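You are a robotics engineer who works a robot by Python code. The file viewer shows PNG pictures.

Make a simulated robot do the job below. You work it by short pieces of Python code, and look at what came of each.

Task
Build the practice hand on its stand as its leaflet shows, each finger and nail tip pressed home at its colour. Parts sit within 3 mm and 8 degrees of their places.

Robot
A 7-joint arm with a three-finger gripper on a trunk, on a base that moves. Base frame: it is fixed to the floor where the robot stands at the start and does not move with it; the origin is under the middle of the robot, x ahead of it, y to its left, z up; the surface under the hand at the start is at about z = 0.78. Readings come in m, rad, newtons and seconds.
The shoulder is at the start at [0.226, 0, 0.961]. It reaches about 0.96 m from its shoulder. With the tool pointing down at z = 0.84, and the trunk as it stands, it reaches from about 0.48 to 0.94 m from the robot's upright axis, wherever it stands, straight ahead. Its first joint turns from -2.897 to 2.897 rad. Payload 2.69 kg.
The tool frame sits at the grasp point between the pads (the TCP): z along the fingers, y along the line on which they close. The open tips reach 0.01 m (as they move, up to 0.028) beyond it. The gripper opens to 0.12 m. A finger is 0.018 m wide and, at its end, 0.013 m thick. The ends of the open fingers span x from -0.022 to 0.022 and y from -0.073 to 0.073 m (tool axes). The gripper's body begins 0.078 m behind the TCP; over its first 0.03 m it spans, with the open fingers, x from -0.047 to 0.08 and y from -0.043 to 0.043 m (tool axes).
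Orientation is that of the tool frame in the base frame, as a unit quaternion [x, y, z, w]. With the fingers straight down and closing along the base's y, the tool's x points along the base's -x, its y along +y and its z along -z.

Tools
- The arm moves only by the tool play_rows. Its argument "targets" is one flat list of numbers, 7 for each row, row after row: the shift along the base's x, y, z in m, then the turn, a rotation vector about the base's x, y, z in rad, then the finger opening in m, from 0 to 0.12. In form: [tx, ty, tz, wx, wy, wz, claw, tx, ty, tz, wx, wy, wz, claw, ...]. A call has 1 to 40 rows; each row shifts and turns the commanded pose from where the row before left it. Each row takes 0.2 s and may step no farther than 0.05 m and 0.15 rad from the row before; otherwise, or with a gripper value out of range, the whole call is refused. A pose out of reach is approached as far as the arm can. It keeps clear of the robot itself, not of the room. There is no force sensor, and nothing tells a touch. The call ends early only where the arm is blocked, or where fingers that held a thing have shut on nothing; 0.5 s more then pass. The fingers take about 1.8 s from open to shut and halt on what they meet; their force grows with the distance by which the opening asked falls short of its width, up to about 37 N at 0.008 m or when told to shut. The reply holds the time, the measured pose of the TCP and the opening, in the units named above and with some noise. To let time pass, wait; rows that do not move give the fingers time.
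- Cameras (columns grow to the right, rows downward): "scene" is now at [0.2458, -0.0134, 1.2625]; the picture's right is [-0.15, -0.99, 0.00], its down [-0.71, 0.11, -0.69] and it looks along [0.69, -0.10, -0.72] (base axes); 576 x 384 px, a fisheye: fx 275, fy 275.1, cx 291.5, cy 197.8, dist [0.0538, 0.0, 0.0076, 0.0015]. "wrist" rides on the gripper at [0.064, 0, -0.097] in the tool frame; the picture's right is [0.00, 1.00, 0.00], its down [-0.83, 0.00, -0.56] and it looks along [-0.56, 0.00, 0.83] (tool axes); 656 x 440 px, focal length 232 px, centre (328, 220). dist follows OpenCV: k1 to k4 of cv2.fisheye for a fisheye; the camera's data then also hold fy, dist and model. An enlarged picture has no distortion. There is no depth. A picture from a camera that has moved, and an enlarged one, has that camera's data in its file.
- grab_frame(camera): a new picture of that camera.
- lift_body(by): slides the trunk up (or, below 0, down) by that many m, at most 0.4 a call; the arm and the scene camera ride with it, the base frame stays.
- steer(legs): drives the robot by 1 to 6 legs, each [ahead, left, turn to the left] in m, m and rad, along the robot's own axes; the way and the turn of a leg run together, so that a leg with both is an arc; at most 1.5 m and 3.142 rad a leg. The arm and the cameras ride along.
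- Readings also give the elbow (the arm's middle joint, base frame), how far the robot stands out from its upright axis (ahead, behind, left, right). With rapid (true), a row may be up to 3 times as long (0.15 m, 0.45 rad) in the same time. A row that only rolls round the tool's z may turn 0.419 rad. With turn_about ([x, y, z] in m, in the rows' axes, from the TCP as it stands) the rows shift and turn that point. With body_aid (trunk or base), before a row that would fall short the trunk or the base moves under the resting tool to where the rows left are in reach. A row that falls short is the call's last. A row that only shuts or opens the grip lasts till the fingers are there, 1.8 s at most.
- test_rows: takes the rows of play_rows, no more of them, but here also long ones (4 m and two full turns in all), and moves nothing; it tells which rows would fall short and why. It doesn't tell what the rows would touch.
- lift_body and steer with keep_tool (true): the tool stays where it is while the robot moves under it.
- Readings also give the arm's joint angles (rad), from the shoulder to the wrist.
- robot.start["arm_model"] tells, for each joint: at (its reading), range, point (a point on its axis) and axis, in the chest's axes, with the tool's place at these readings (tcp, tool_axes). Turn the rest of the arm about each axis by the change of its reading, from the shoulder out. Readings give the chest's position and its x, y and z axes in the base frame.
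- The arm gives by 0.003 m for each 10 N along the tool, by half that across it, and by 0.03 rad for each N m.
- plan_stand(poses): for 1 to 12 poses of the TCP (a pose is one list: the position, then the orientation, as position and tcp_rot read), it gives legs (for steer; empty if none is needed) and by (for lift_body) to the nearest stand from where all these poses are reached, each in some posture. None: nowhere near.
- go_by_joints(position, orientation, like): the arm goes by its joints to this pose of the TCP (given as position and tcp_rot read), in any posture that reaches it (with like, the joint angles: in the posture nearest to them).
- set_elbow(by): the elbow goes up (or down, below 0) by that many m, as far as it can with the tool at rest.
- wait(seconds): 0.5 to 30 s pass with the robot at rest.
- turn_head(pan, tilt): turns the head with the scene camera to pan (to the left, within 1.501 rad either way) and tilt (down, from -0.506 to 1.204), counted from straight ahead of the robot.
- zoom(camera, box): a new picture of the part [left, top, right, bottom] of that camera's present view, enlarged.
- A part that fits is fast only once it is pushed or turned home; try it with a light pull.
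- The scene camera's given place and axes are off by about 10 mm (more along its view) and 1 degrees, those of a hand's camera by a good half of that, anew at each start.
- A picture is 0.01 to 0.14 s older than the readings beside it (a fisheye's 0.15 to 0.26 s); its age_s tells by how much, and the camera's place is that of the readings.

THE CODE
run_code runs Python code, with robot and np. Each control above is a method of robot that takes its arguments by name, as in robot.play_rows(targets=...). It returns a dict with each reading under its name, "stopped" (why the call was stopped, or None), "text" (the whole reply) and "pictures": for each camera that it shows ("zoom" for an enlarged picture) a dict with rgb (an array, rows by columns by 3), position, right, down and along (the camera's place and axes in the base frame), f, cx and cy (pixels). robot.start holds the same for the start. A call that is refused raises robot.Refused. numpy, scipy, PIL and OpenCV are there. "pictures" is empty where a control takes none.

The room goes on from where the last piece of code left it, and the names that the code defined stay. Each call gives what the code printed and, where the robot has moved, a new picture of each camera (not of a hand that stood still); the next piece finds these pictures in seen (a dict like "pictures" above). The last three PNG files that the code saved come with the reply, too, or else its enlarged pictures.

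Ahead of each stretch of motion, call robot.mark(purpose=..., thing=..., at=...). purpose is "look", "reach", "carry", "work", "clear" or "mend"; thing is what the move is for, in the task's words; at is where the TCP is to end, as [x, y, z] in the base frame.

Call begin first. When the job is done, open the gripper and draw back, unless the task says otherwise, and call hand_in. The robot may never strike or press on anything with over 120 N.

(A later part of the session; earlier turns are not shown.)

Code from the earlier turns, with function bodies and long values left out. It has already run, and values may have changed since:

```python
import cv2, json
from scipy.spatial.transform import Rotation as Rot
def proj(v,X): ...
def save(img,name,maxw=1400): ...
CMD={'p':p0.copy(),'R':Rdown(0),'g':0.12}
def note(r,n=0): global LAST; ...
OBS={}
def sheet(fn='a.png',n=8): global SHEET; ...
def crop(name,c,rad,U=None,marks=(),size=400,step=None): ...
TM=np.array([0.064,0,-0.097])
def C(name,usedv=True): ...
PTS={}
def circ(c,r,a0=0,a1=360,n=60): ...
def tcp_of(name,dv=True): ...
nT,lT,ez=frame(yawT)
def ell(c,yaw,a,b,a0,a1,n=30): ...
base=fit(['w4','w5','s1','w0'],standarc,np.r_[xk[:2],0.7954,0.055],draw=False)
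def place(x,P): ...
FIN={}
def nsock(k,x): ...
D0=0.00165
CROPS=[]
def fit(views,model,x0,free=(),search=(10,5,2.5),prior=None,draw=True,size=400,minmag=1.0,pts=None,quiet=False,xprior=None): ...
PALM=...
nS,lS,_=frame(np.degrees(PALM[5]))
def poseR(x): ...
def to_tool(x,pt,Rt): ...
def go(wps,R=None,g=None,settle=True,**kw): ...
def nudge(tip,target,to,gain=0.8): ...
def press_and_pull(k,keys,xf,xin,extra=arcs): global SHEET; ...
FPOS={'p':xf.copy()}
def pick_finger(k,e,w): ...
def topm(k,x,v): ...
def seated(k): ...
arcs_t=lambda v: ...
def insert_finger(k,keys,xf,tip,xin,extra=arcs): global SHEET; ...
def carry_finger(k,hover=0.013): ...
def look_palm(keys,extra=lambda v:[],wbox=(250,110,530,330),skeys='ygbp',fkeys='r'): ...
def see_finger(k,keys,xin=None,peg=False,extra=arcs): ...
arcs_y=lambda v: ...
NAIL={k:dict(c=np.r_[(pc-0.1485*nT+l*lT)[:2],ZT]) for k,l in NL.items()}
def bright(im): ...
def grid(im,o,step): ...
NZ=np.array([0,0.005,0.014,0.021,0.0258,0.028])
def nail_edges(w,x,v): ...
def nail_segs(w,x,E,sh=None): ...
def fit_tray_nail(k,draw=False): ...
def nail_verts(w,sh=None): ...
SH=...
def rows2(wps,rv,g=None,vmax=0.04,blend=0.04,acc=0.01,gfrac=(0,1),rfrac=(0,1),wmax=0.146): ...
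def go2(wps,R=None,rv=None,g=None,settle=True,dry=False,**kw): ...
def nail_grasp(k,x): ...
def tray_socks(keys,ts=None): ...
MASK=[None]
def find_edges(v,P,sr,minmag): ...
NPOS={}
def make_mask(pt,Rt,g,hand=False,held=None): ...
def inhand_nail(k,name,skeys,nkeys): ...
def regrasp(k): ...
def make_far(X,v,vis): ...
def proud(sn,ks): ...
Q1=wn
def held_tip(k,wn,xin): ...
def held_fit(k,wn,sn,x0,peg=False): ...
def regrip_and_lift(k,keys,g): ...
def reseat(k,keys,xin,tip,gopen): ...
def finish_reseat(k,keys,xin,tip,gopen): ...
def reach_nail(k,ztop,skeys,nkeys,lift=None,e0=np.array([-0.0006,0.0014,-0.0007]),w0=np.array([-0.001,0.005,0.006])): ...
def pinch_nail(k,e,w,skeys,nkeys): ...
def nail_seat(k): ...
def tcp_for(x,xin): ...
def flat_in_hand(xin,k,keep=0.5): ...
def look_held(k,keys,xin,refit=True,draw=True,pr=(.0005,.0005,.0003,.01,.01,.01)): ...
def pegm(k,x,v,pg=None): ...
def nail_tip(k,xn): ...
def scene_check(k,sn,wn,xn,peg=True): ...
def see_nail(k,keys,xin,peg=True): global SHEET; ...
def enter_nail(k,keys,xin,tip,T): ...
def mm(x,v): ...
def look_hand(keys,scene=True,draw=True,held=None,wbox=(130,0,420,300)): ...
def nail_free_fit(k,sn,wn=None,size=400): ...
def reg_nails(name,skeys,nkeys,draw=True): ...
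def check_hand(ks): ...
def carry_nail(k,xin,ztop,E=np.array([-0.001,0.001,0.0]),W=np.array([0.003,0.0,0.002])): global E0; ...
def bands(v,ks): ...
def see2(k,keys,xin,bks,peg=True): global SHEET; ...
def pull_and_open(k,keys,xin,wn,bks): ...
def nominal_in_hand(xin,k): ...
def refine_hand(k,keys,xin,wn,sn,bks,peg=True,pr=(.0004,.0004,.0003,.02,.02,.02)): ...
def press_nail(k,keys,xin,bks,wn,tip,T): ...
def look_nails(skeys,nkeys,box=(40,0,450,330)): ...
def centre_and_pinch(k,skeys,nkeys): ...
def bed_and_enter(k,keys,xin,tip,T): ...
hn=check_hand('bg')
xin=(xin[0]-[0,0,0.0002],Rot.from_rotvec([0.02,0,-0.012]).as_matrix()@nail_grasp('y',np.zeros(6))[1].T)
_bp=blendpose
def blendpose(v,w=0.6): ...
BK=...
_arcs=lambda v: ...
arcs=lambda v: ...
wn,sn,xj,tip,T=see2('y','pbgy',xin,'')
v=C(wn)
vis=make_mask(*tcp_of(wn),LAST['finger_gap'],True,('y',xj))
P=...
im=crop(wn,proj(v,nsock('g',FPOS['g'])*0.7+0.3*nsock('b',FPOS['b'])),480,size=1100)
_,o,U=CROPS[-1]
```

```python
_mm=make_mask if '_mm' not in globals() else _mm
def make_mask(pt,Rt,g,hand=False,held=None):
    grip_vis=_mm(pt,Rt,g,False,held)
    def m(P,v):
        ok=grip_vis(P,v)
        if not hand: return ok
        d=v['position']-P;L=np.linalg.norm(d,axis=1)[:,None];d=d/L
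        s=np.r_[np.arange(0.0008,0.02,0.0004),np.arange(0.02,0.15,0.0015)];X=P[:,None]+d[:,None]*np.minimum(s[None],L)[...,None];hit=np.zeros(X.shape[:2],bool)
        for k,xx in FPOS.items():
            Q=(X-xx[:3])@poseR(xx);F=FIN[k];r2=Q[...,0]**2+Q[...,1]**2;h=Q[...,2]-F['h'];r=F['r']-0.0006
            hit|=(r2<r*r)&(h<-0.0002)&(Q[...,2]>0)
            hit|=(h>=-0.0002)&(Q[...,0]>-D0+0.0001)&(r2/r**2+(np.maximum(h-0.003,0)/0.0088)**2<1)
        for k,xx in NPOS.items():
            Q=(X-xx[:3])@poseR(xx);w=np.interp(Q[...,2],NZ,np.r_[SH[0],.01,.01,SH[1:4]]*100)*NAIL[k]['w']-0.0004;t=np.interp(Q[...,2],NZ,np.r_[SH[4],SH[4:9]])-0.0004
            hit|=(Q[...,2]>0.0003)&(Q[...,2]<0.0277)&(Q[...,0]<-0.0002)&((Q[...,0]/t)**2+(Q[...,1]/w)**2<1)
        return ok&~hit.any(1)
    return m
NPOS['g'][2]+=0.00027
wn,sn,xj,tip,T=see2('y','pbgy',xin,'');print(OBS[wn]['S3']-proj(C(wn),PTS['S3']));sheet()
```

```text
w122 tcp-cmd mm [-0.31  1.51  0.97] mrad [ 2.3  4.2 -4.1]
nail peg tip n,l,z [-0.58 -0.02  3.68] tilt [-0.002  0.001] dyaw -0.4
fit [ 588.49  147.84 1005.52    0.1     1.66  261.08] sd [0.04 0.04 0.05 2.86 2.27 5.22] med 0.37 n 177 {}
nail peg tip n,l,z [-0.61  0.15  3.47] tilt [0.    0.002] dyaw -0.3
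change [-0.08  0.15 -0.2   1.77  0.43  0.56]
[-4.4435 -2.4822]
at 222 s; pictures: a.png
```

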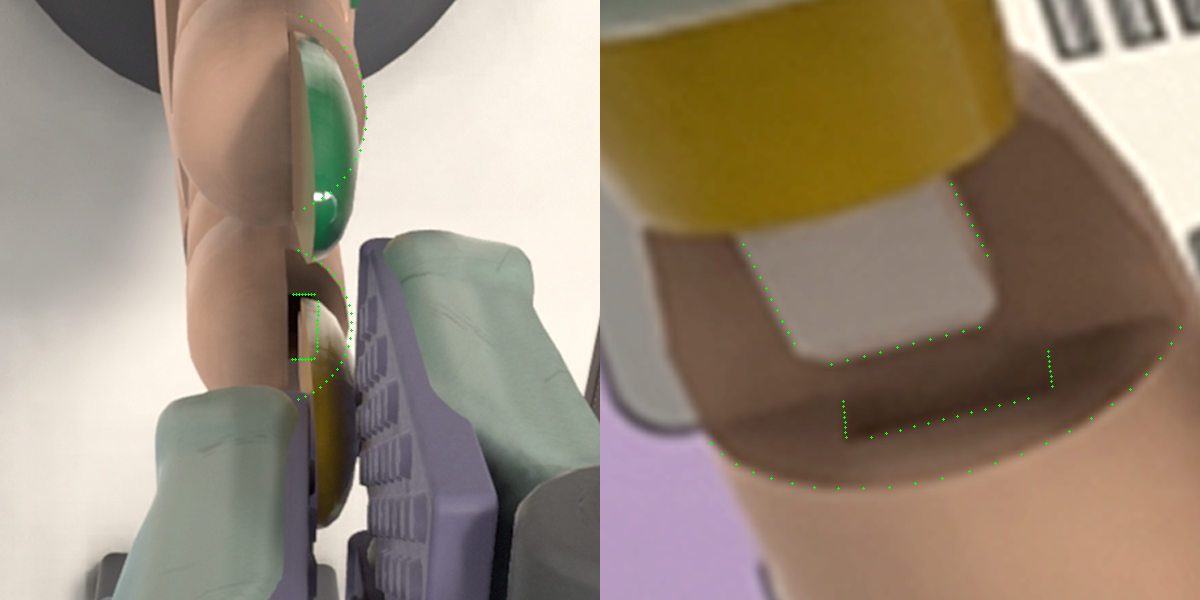

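```python
xin=(to_tool(xj,*tcp_of(wn))[0],xin[1])
wn,sn,xj,tip,T=bed_and_enter('y','pbgy',xin,tip-0.0002*nS,T);sheet()
```

```text
t=222.4 rows=4 cmd=[0.5869 0.1517 1.0435] err_mm=[-0.1  0.9  0.8] rot=[0.0007 0.0054 0.0012] gap=0.0043 chest=[0.1263, -0.0002, 0.9622] stopped=None
w123 tcp-cmd mm [-0.14  1.35  1.17] mrad [ 2.3  4.1 -3.3]
nail peg tip n,l,z [ 0.43 -0.22  1.3 ] tilt [-0.002  0.001] dyaw -0.3
fit [ 589.6   147.75 1003.31   -1.21    0.23  260.86] sd [0.05 0.04 0.05 2.88 2.3  5.15] med 0.3 n 176 {}
nail peg tip n,l,z [ 0.45 -0.24  1.27] tilt [-0.001  0.   ] dyaw -0.3
change [ 0.02 -0.02 -0.04  0.45 -0.9  -0.43]
t=223.7 rows=6 cmd=[0.5865 0.1519 1.0403] err_mm=[-1.   2.6  2.5] rot=[0.0007 0.0054 0.0012] gap=0.0043 chest=[0.1262, -0.0002, 0.9622] stopped=None
w124 tcp-cmd mm [-0.56  1.62  1.99] mrad [ 3.7  2.7 -3.3]
nail peg tip n,l,z [-0.12  0.44 -1.15] tilt [-0. -0.] dyaw -0.3
fit [ 589.18  148.26 1000.85    2.18  -21.53  264.12] sd [0.06 0.05 0.06 3.39 2.98 5.39] med 0.31 n 146 {}
nail peg tip n,l,z [ 0.33  0.34 -1.22] tilt [ 0.002 -0.022] dyaw -0.1
change [  0.31   0.    -0.05   2.47 -21.23   2.79]
at 224 s; pictures: scene, wrist, a.png
```

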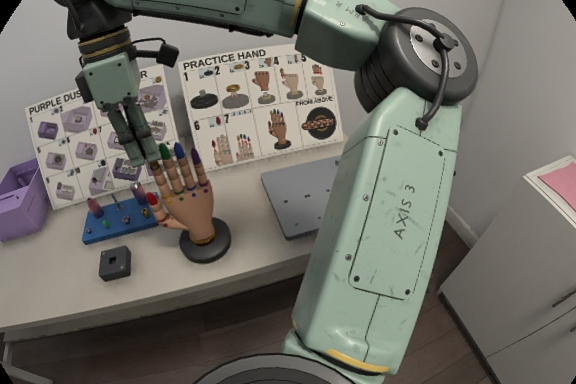

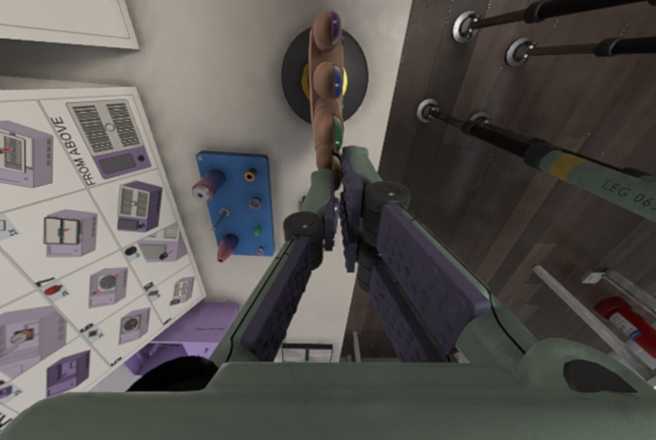

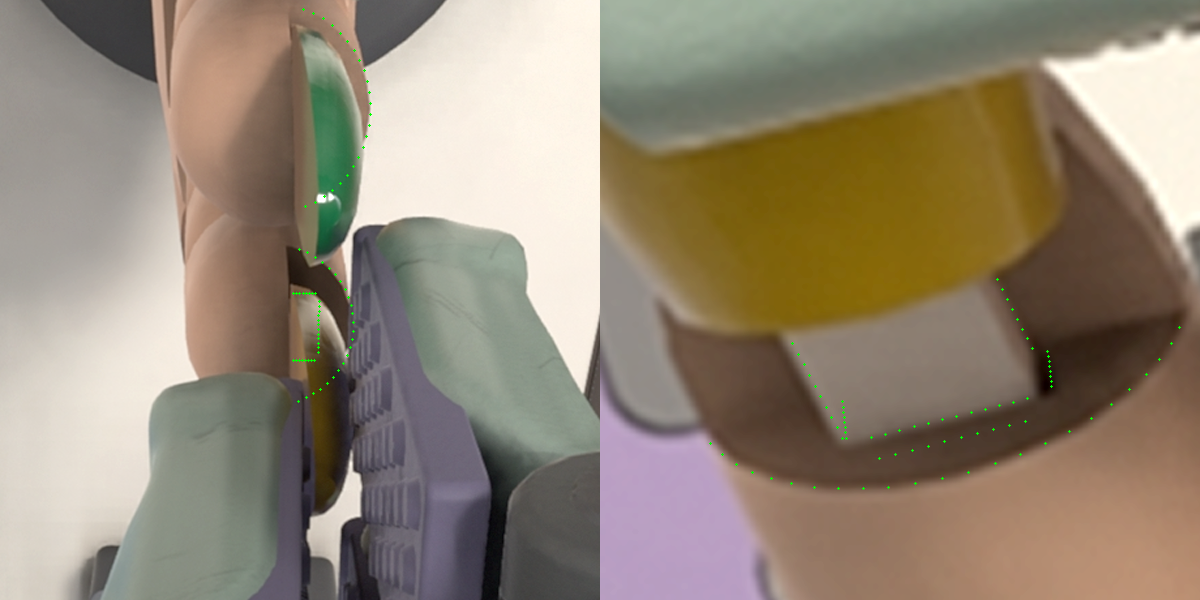

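```python
zseat=tcp_of(wn)[0][2]-(0.007+tip[2]-T[2])+0.0001;a=CMD['p']-0.0003*lS
go([a-0.001*ez,[a[0],a[1],zseat-0.0045]],acc=0.002,vmax=0.003,blend=0.0003)
wn,sn,xj,tip,T=see2('y','pbgy',xin,'',False);sheet('b.png')
if tip[2]-T[2]<-0.0067: pull_and_open('y','pbgy',xin,wn,'')
```

```text
t=225.0 rows=6 cmd=[0.5866 0.1516 1.0321] err_mm=[-0.7  1.3  3.4] rot=[-0.0018  0.0022  0.0012] gap=0.0043 chest=[0.126, -0.0003, 0.9623] stopped=None
w125 tcp-cmd mm [-0.49  1.95  4.26] mrad [ 2.3  1.7 -5.5]
nail peg tip n,l,z [ 0.05  0.37 -7.06] tilt [-0.002 -0.001] dyaw -0.4
fit [589.43 148.25 995.05   4.19 -25.44 262.14] sd [0.06 0.05 0.06 3.36 2.74 5.51] med 0.35 n 159 {}
nail peg tip n,l,z [ 0.6   0.28 -7.02] tilt [ 0.004 -0.025] dyaw -0.3
change [  0.38   0.02   0.07   5.88 -24.13   2.96]
t=225.9 rows=4 cmd=[0.5866 0.1516 1.0375] err_mm=[-0.3  1.1 -1.7] rot=[-0.0022  0.005  -0.0016] gap=0.0043 chest=[0.1265, -0.0001, 0.9619] stopped=None
w126 tcp-cmd mm [-0.21  1.86 -0.99] mrad [ 2.7  5.6 -4.6]
nail peg tip n,l,z [ 0.12  0.27 -6.86] tilt [-0.001  0.003] dyaw -0.4
fit [589.45 148.2  995.07   1.73 -18.53 263.6 ] sd [0.06 0.05 0.06 3.41 2.95 5.63] med 0.34 n 155 {}
nail peg tip n,l,z [ 0.55  0.21 -7.  ] tilt [ 0.002 -0.019] dyaw -0.2
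change [  0.28   0.03  -0.11   3.03 -21.16   3.55]
rise mm 0.2130161116740137 reading 0.29999999999996696
t=226.3 rows=1 cmd=[0.5866 0.1516 1.0355] err_mm=[-0.4  1.2  0.3] rot=[0.0007 0.0054 0.0028] gap=0.0043 chest=[0.1263, -0.0002, 0.9622] stopped=None
t=226.9 rows=1 cmd=[0.5866 0.1516 1.0355] err_mm=[-0.3  1.2  0.4] rot=[0.0007 0.0054 0.0028] gap=0.0141 chest=[0.1263, -0.0002, 0.9622] stopped=None
at 227 s; pictures: scene, wrist, b.png, a.png
```

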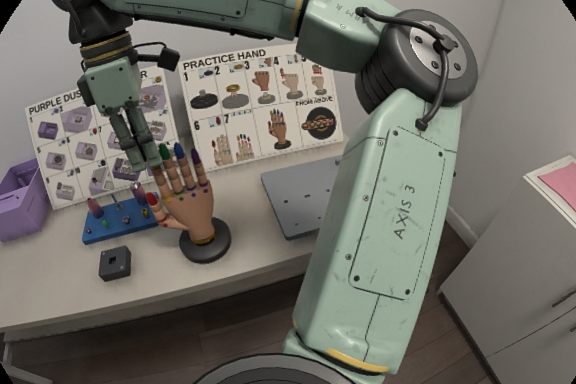

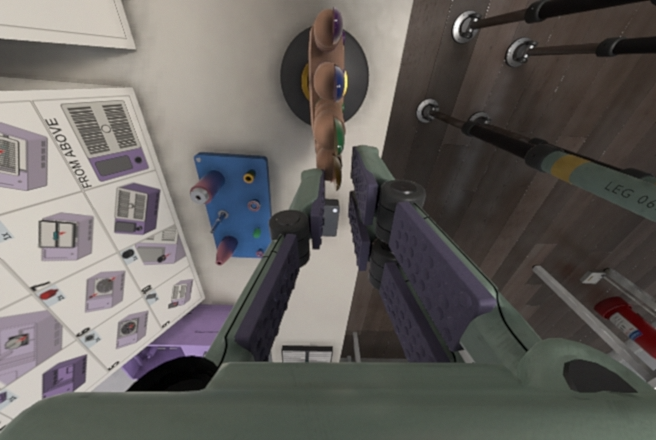

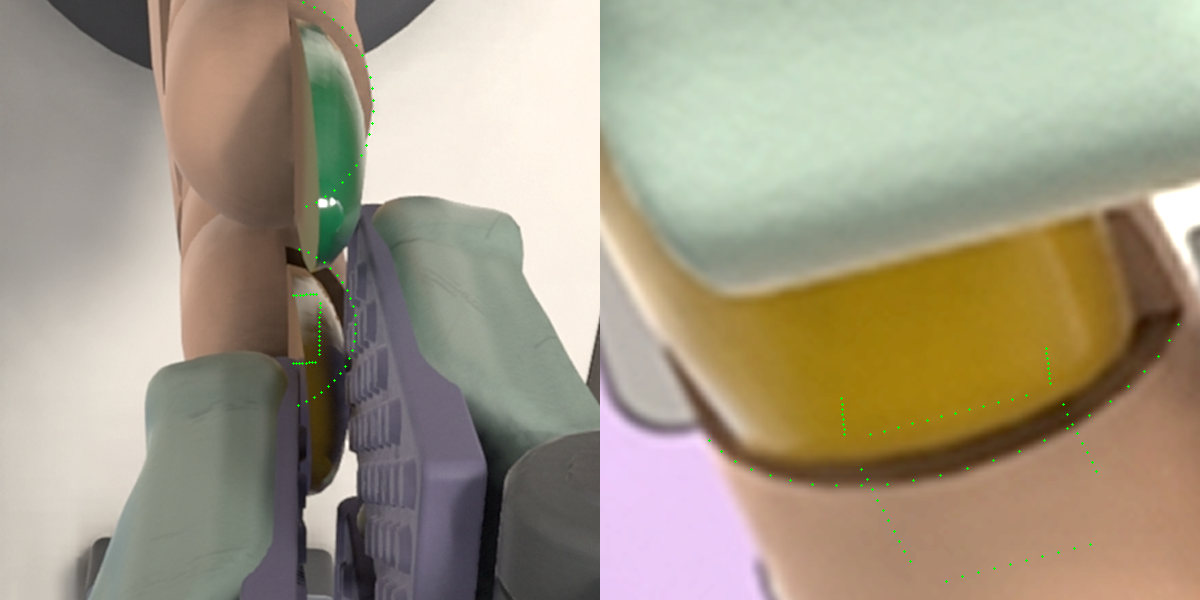

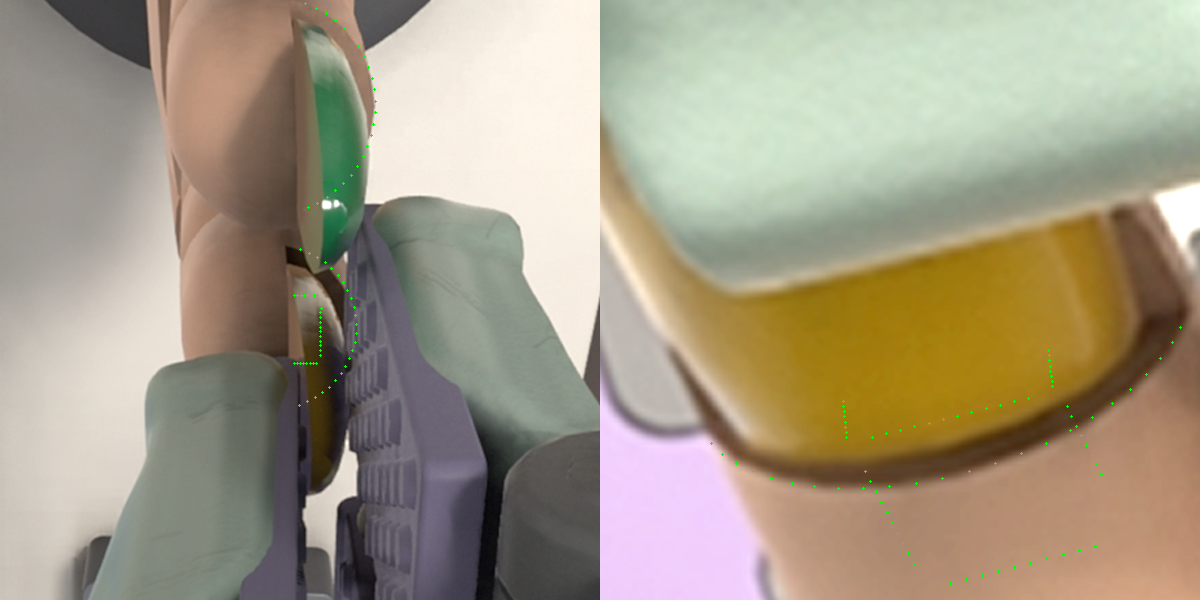

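```python
NPOS['y']=nail_seat('y');a=CMD['p'].copy();end=[0.63,-0.07,1.085]
robot.mark(purpose='clear',thing='finished practice hand',at=end)
go2([[a[0],a[1],1.09],end],R=CMD['R'],g=0.08,gfrac=(0.25,1.0),blend=0.025,vmax=0.035)
blendpose=_bp
hn=check_hand('rygbp');sheet(n=3)
MASK[0]=None
fit([hn],lambda x,v:[place(PALM+np.r_[x[0]*lS+x[1]*ez,0,0,0],ell([0,0,0],0,0.018,0.025,110,250))],[0,0],search=(5,2.5),draw=False)
fit([hn],lambda x,v:[circ(base[:3]+np.r_[x,0],base[3],-70,-5,25),circ(base[:3]+np.r_[x,0],base[3],85,110,10)],[0,0],search=(5,2.5),draw=False)
CROPS=[];crop(hn,proj(C(hn),PALM[:3]+0.1*ez),470,size=800);sheet('b.png')
```

```text
t=229.6 rows=13 cmd=[ 0.63  -0.07   1.085] err_mm=[-1.3  1.8  1.3] rot=[0.001  0.0026 0.004 ] gap=0.0804 chest=[0.1263, -0.0002, 0.9617] stopped=None
r nail l,z off its seat [0.38 0.3 ]
y nail l,z off its seat [0.41 0.24]
g nail l,z off its seat [0.02 0.31]
b nail l,z off its seat [0.35 0.33]
p nail l,z off its seat [0.24 0.34]
band top l,z {'r': [-0.11, 0.75], 'y': [-0.1, 0.56], 'g': [-0.1, 0.53], 'b': [-0.05, 0.65], 'p': [-0.09, 0.47]}
fit [-0.31 -0.71] sd [0.19 0.16] med 0.65 n 31 {}
fit [0.02 0.04] sd [0.13 0.09] med 0.1 n 32 {}
at 230 s; pictures: scene, wrist, a.png, b.png
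```

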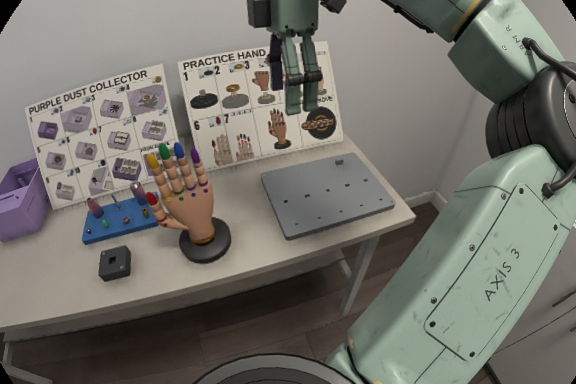

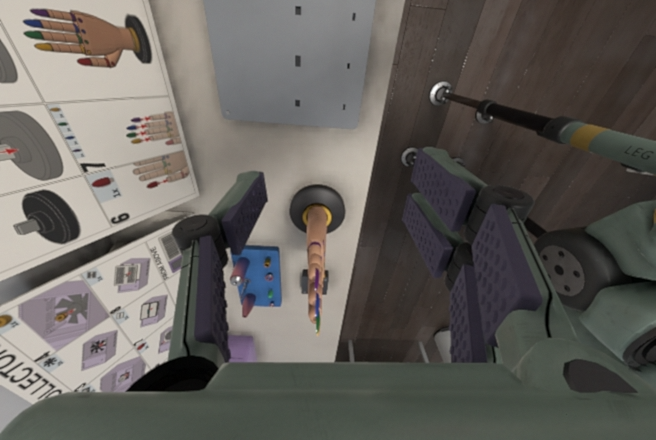

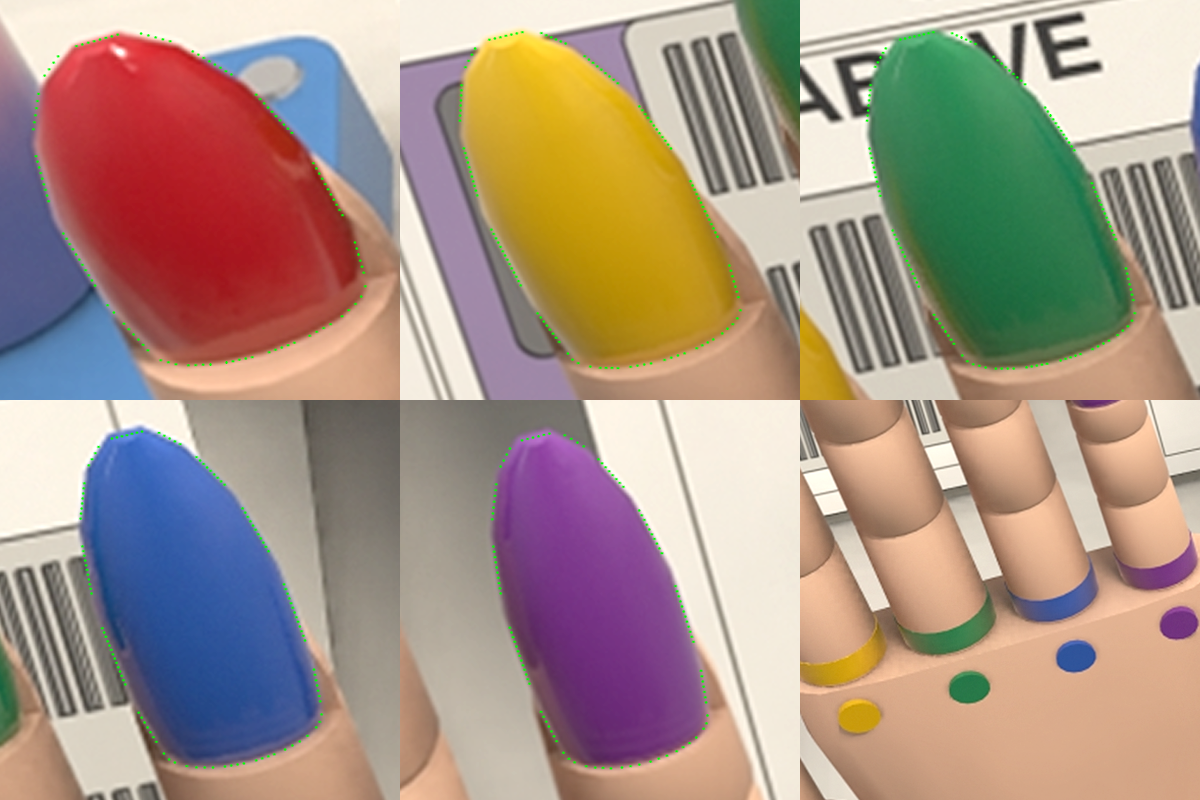

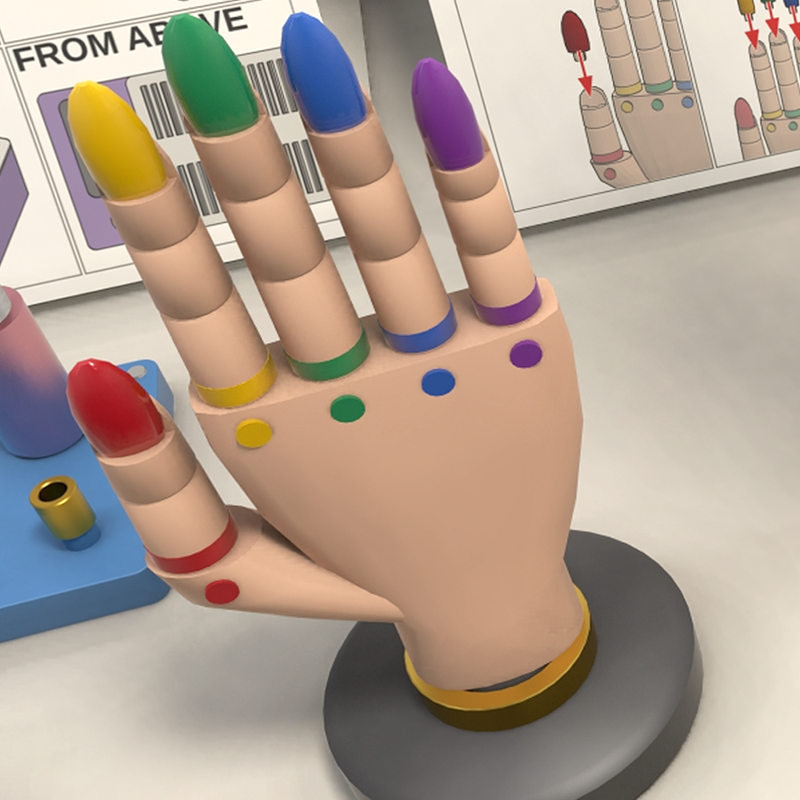

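Request:
hand_in()

```text
Handed in.
```

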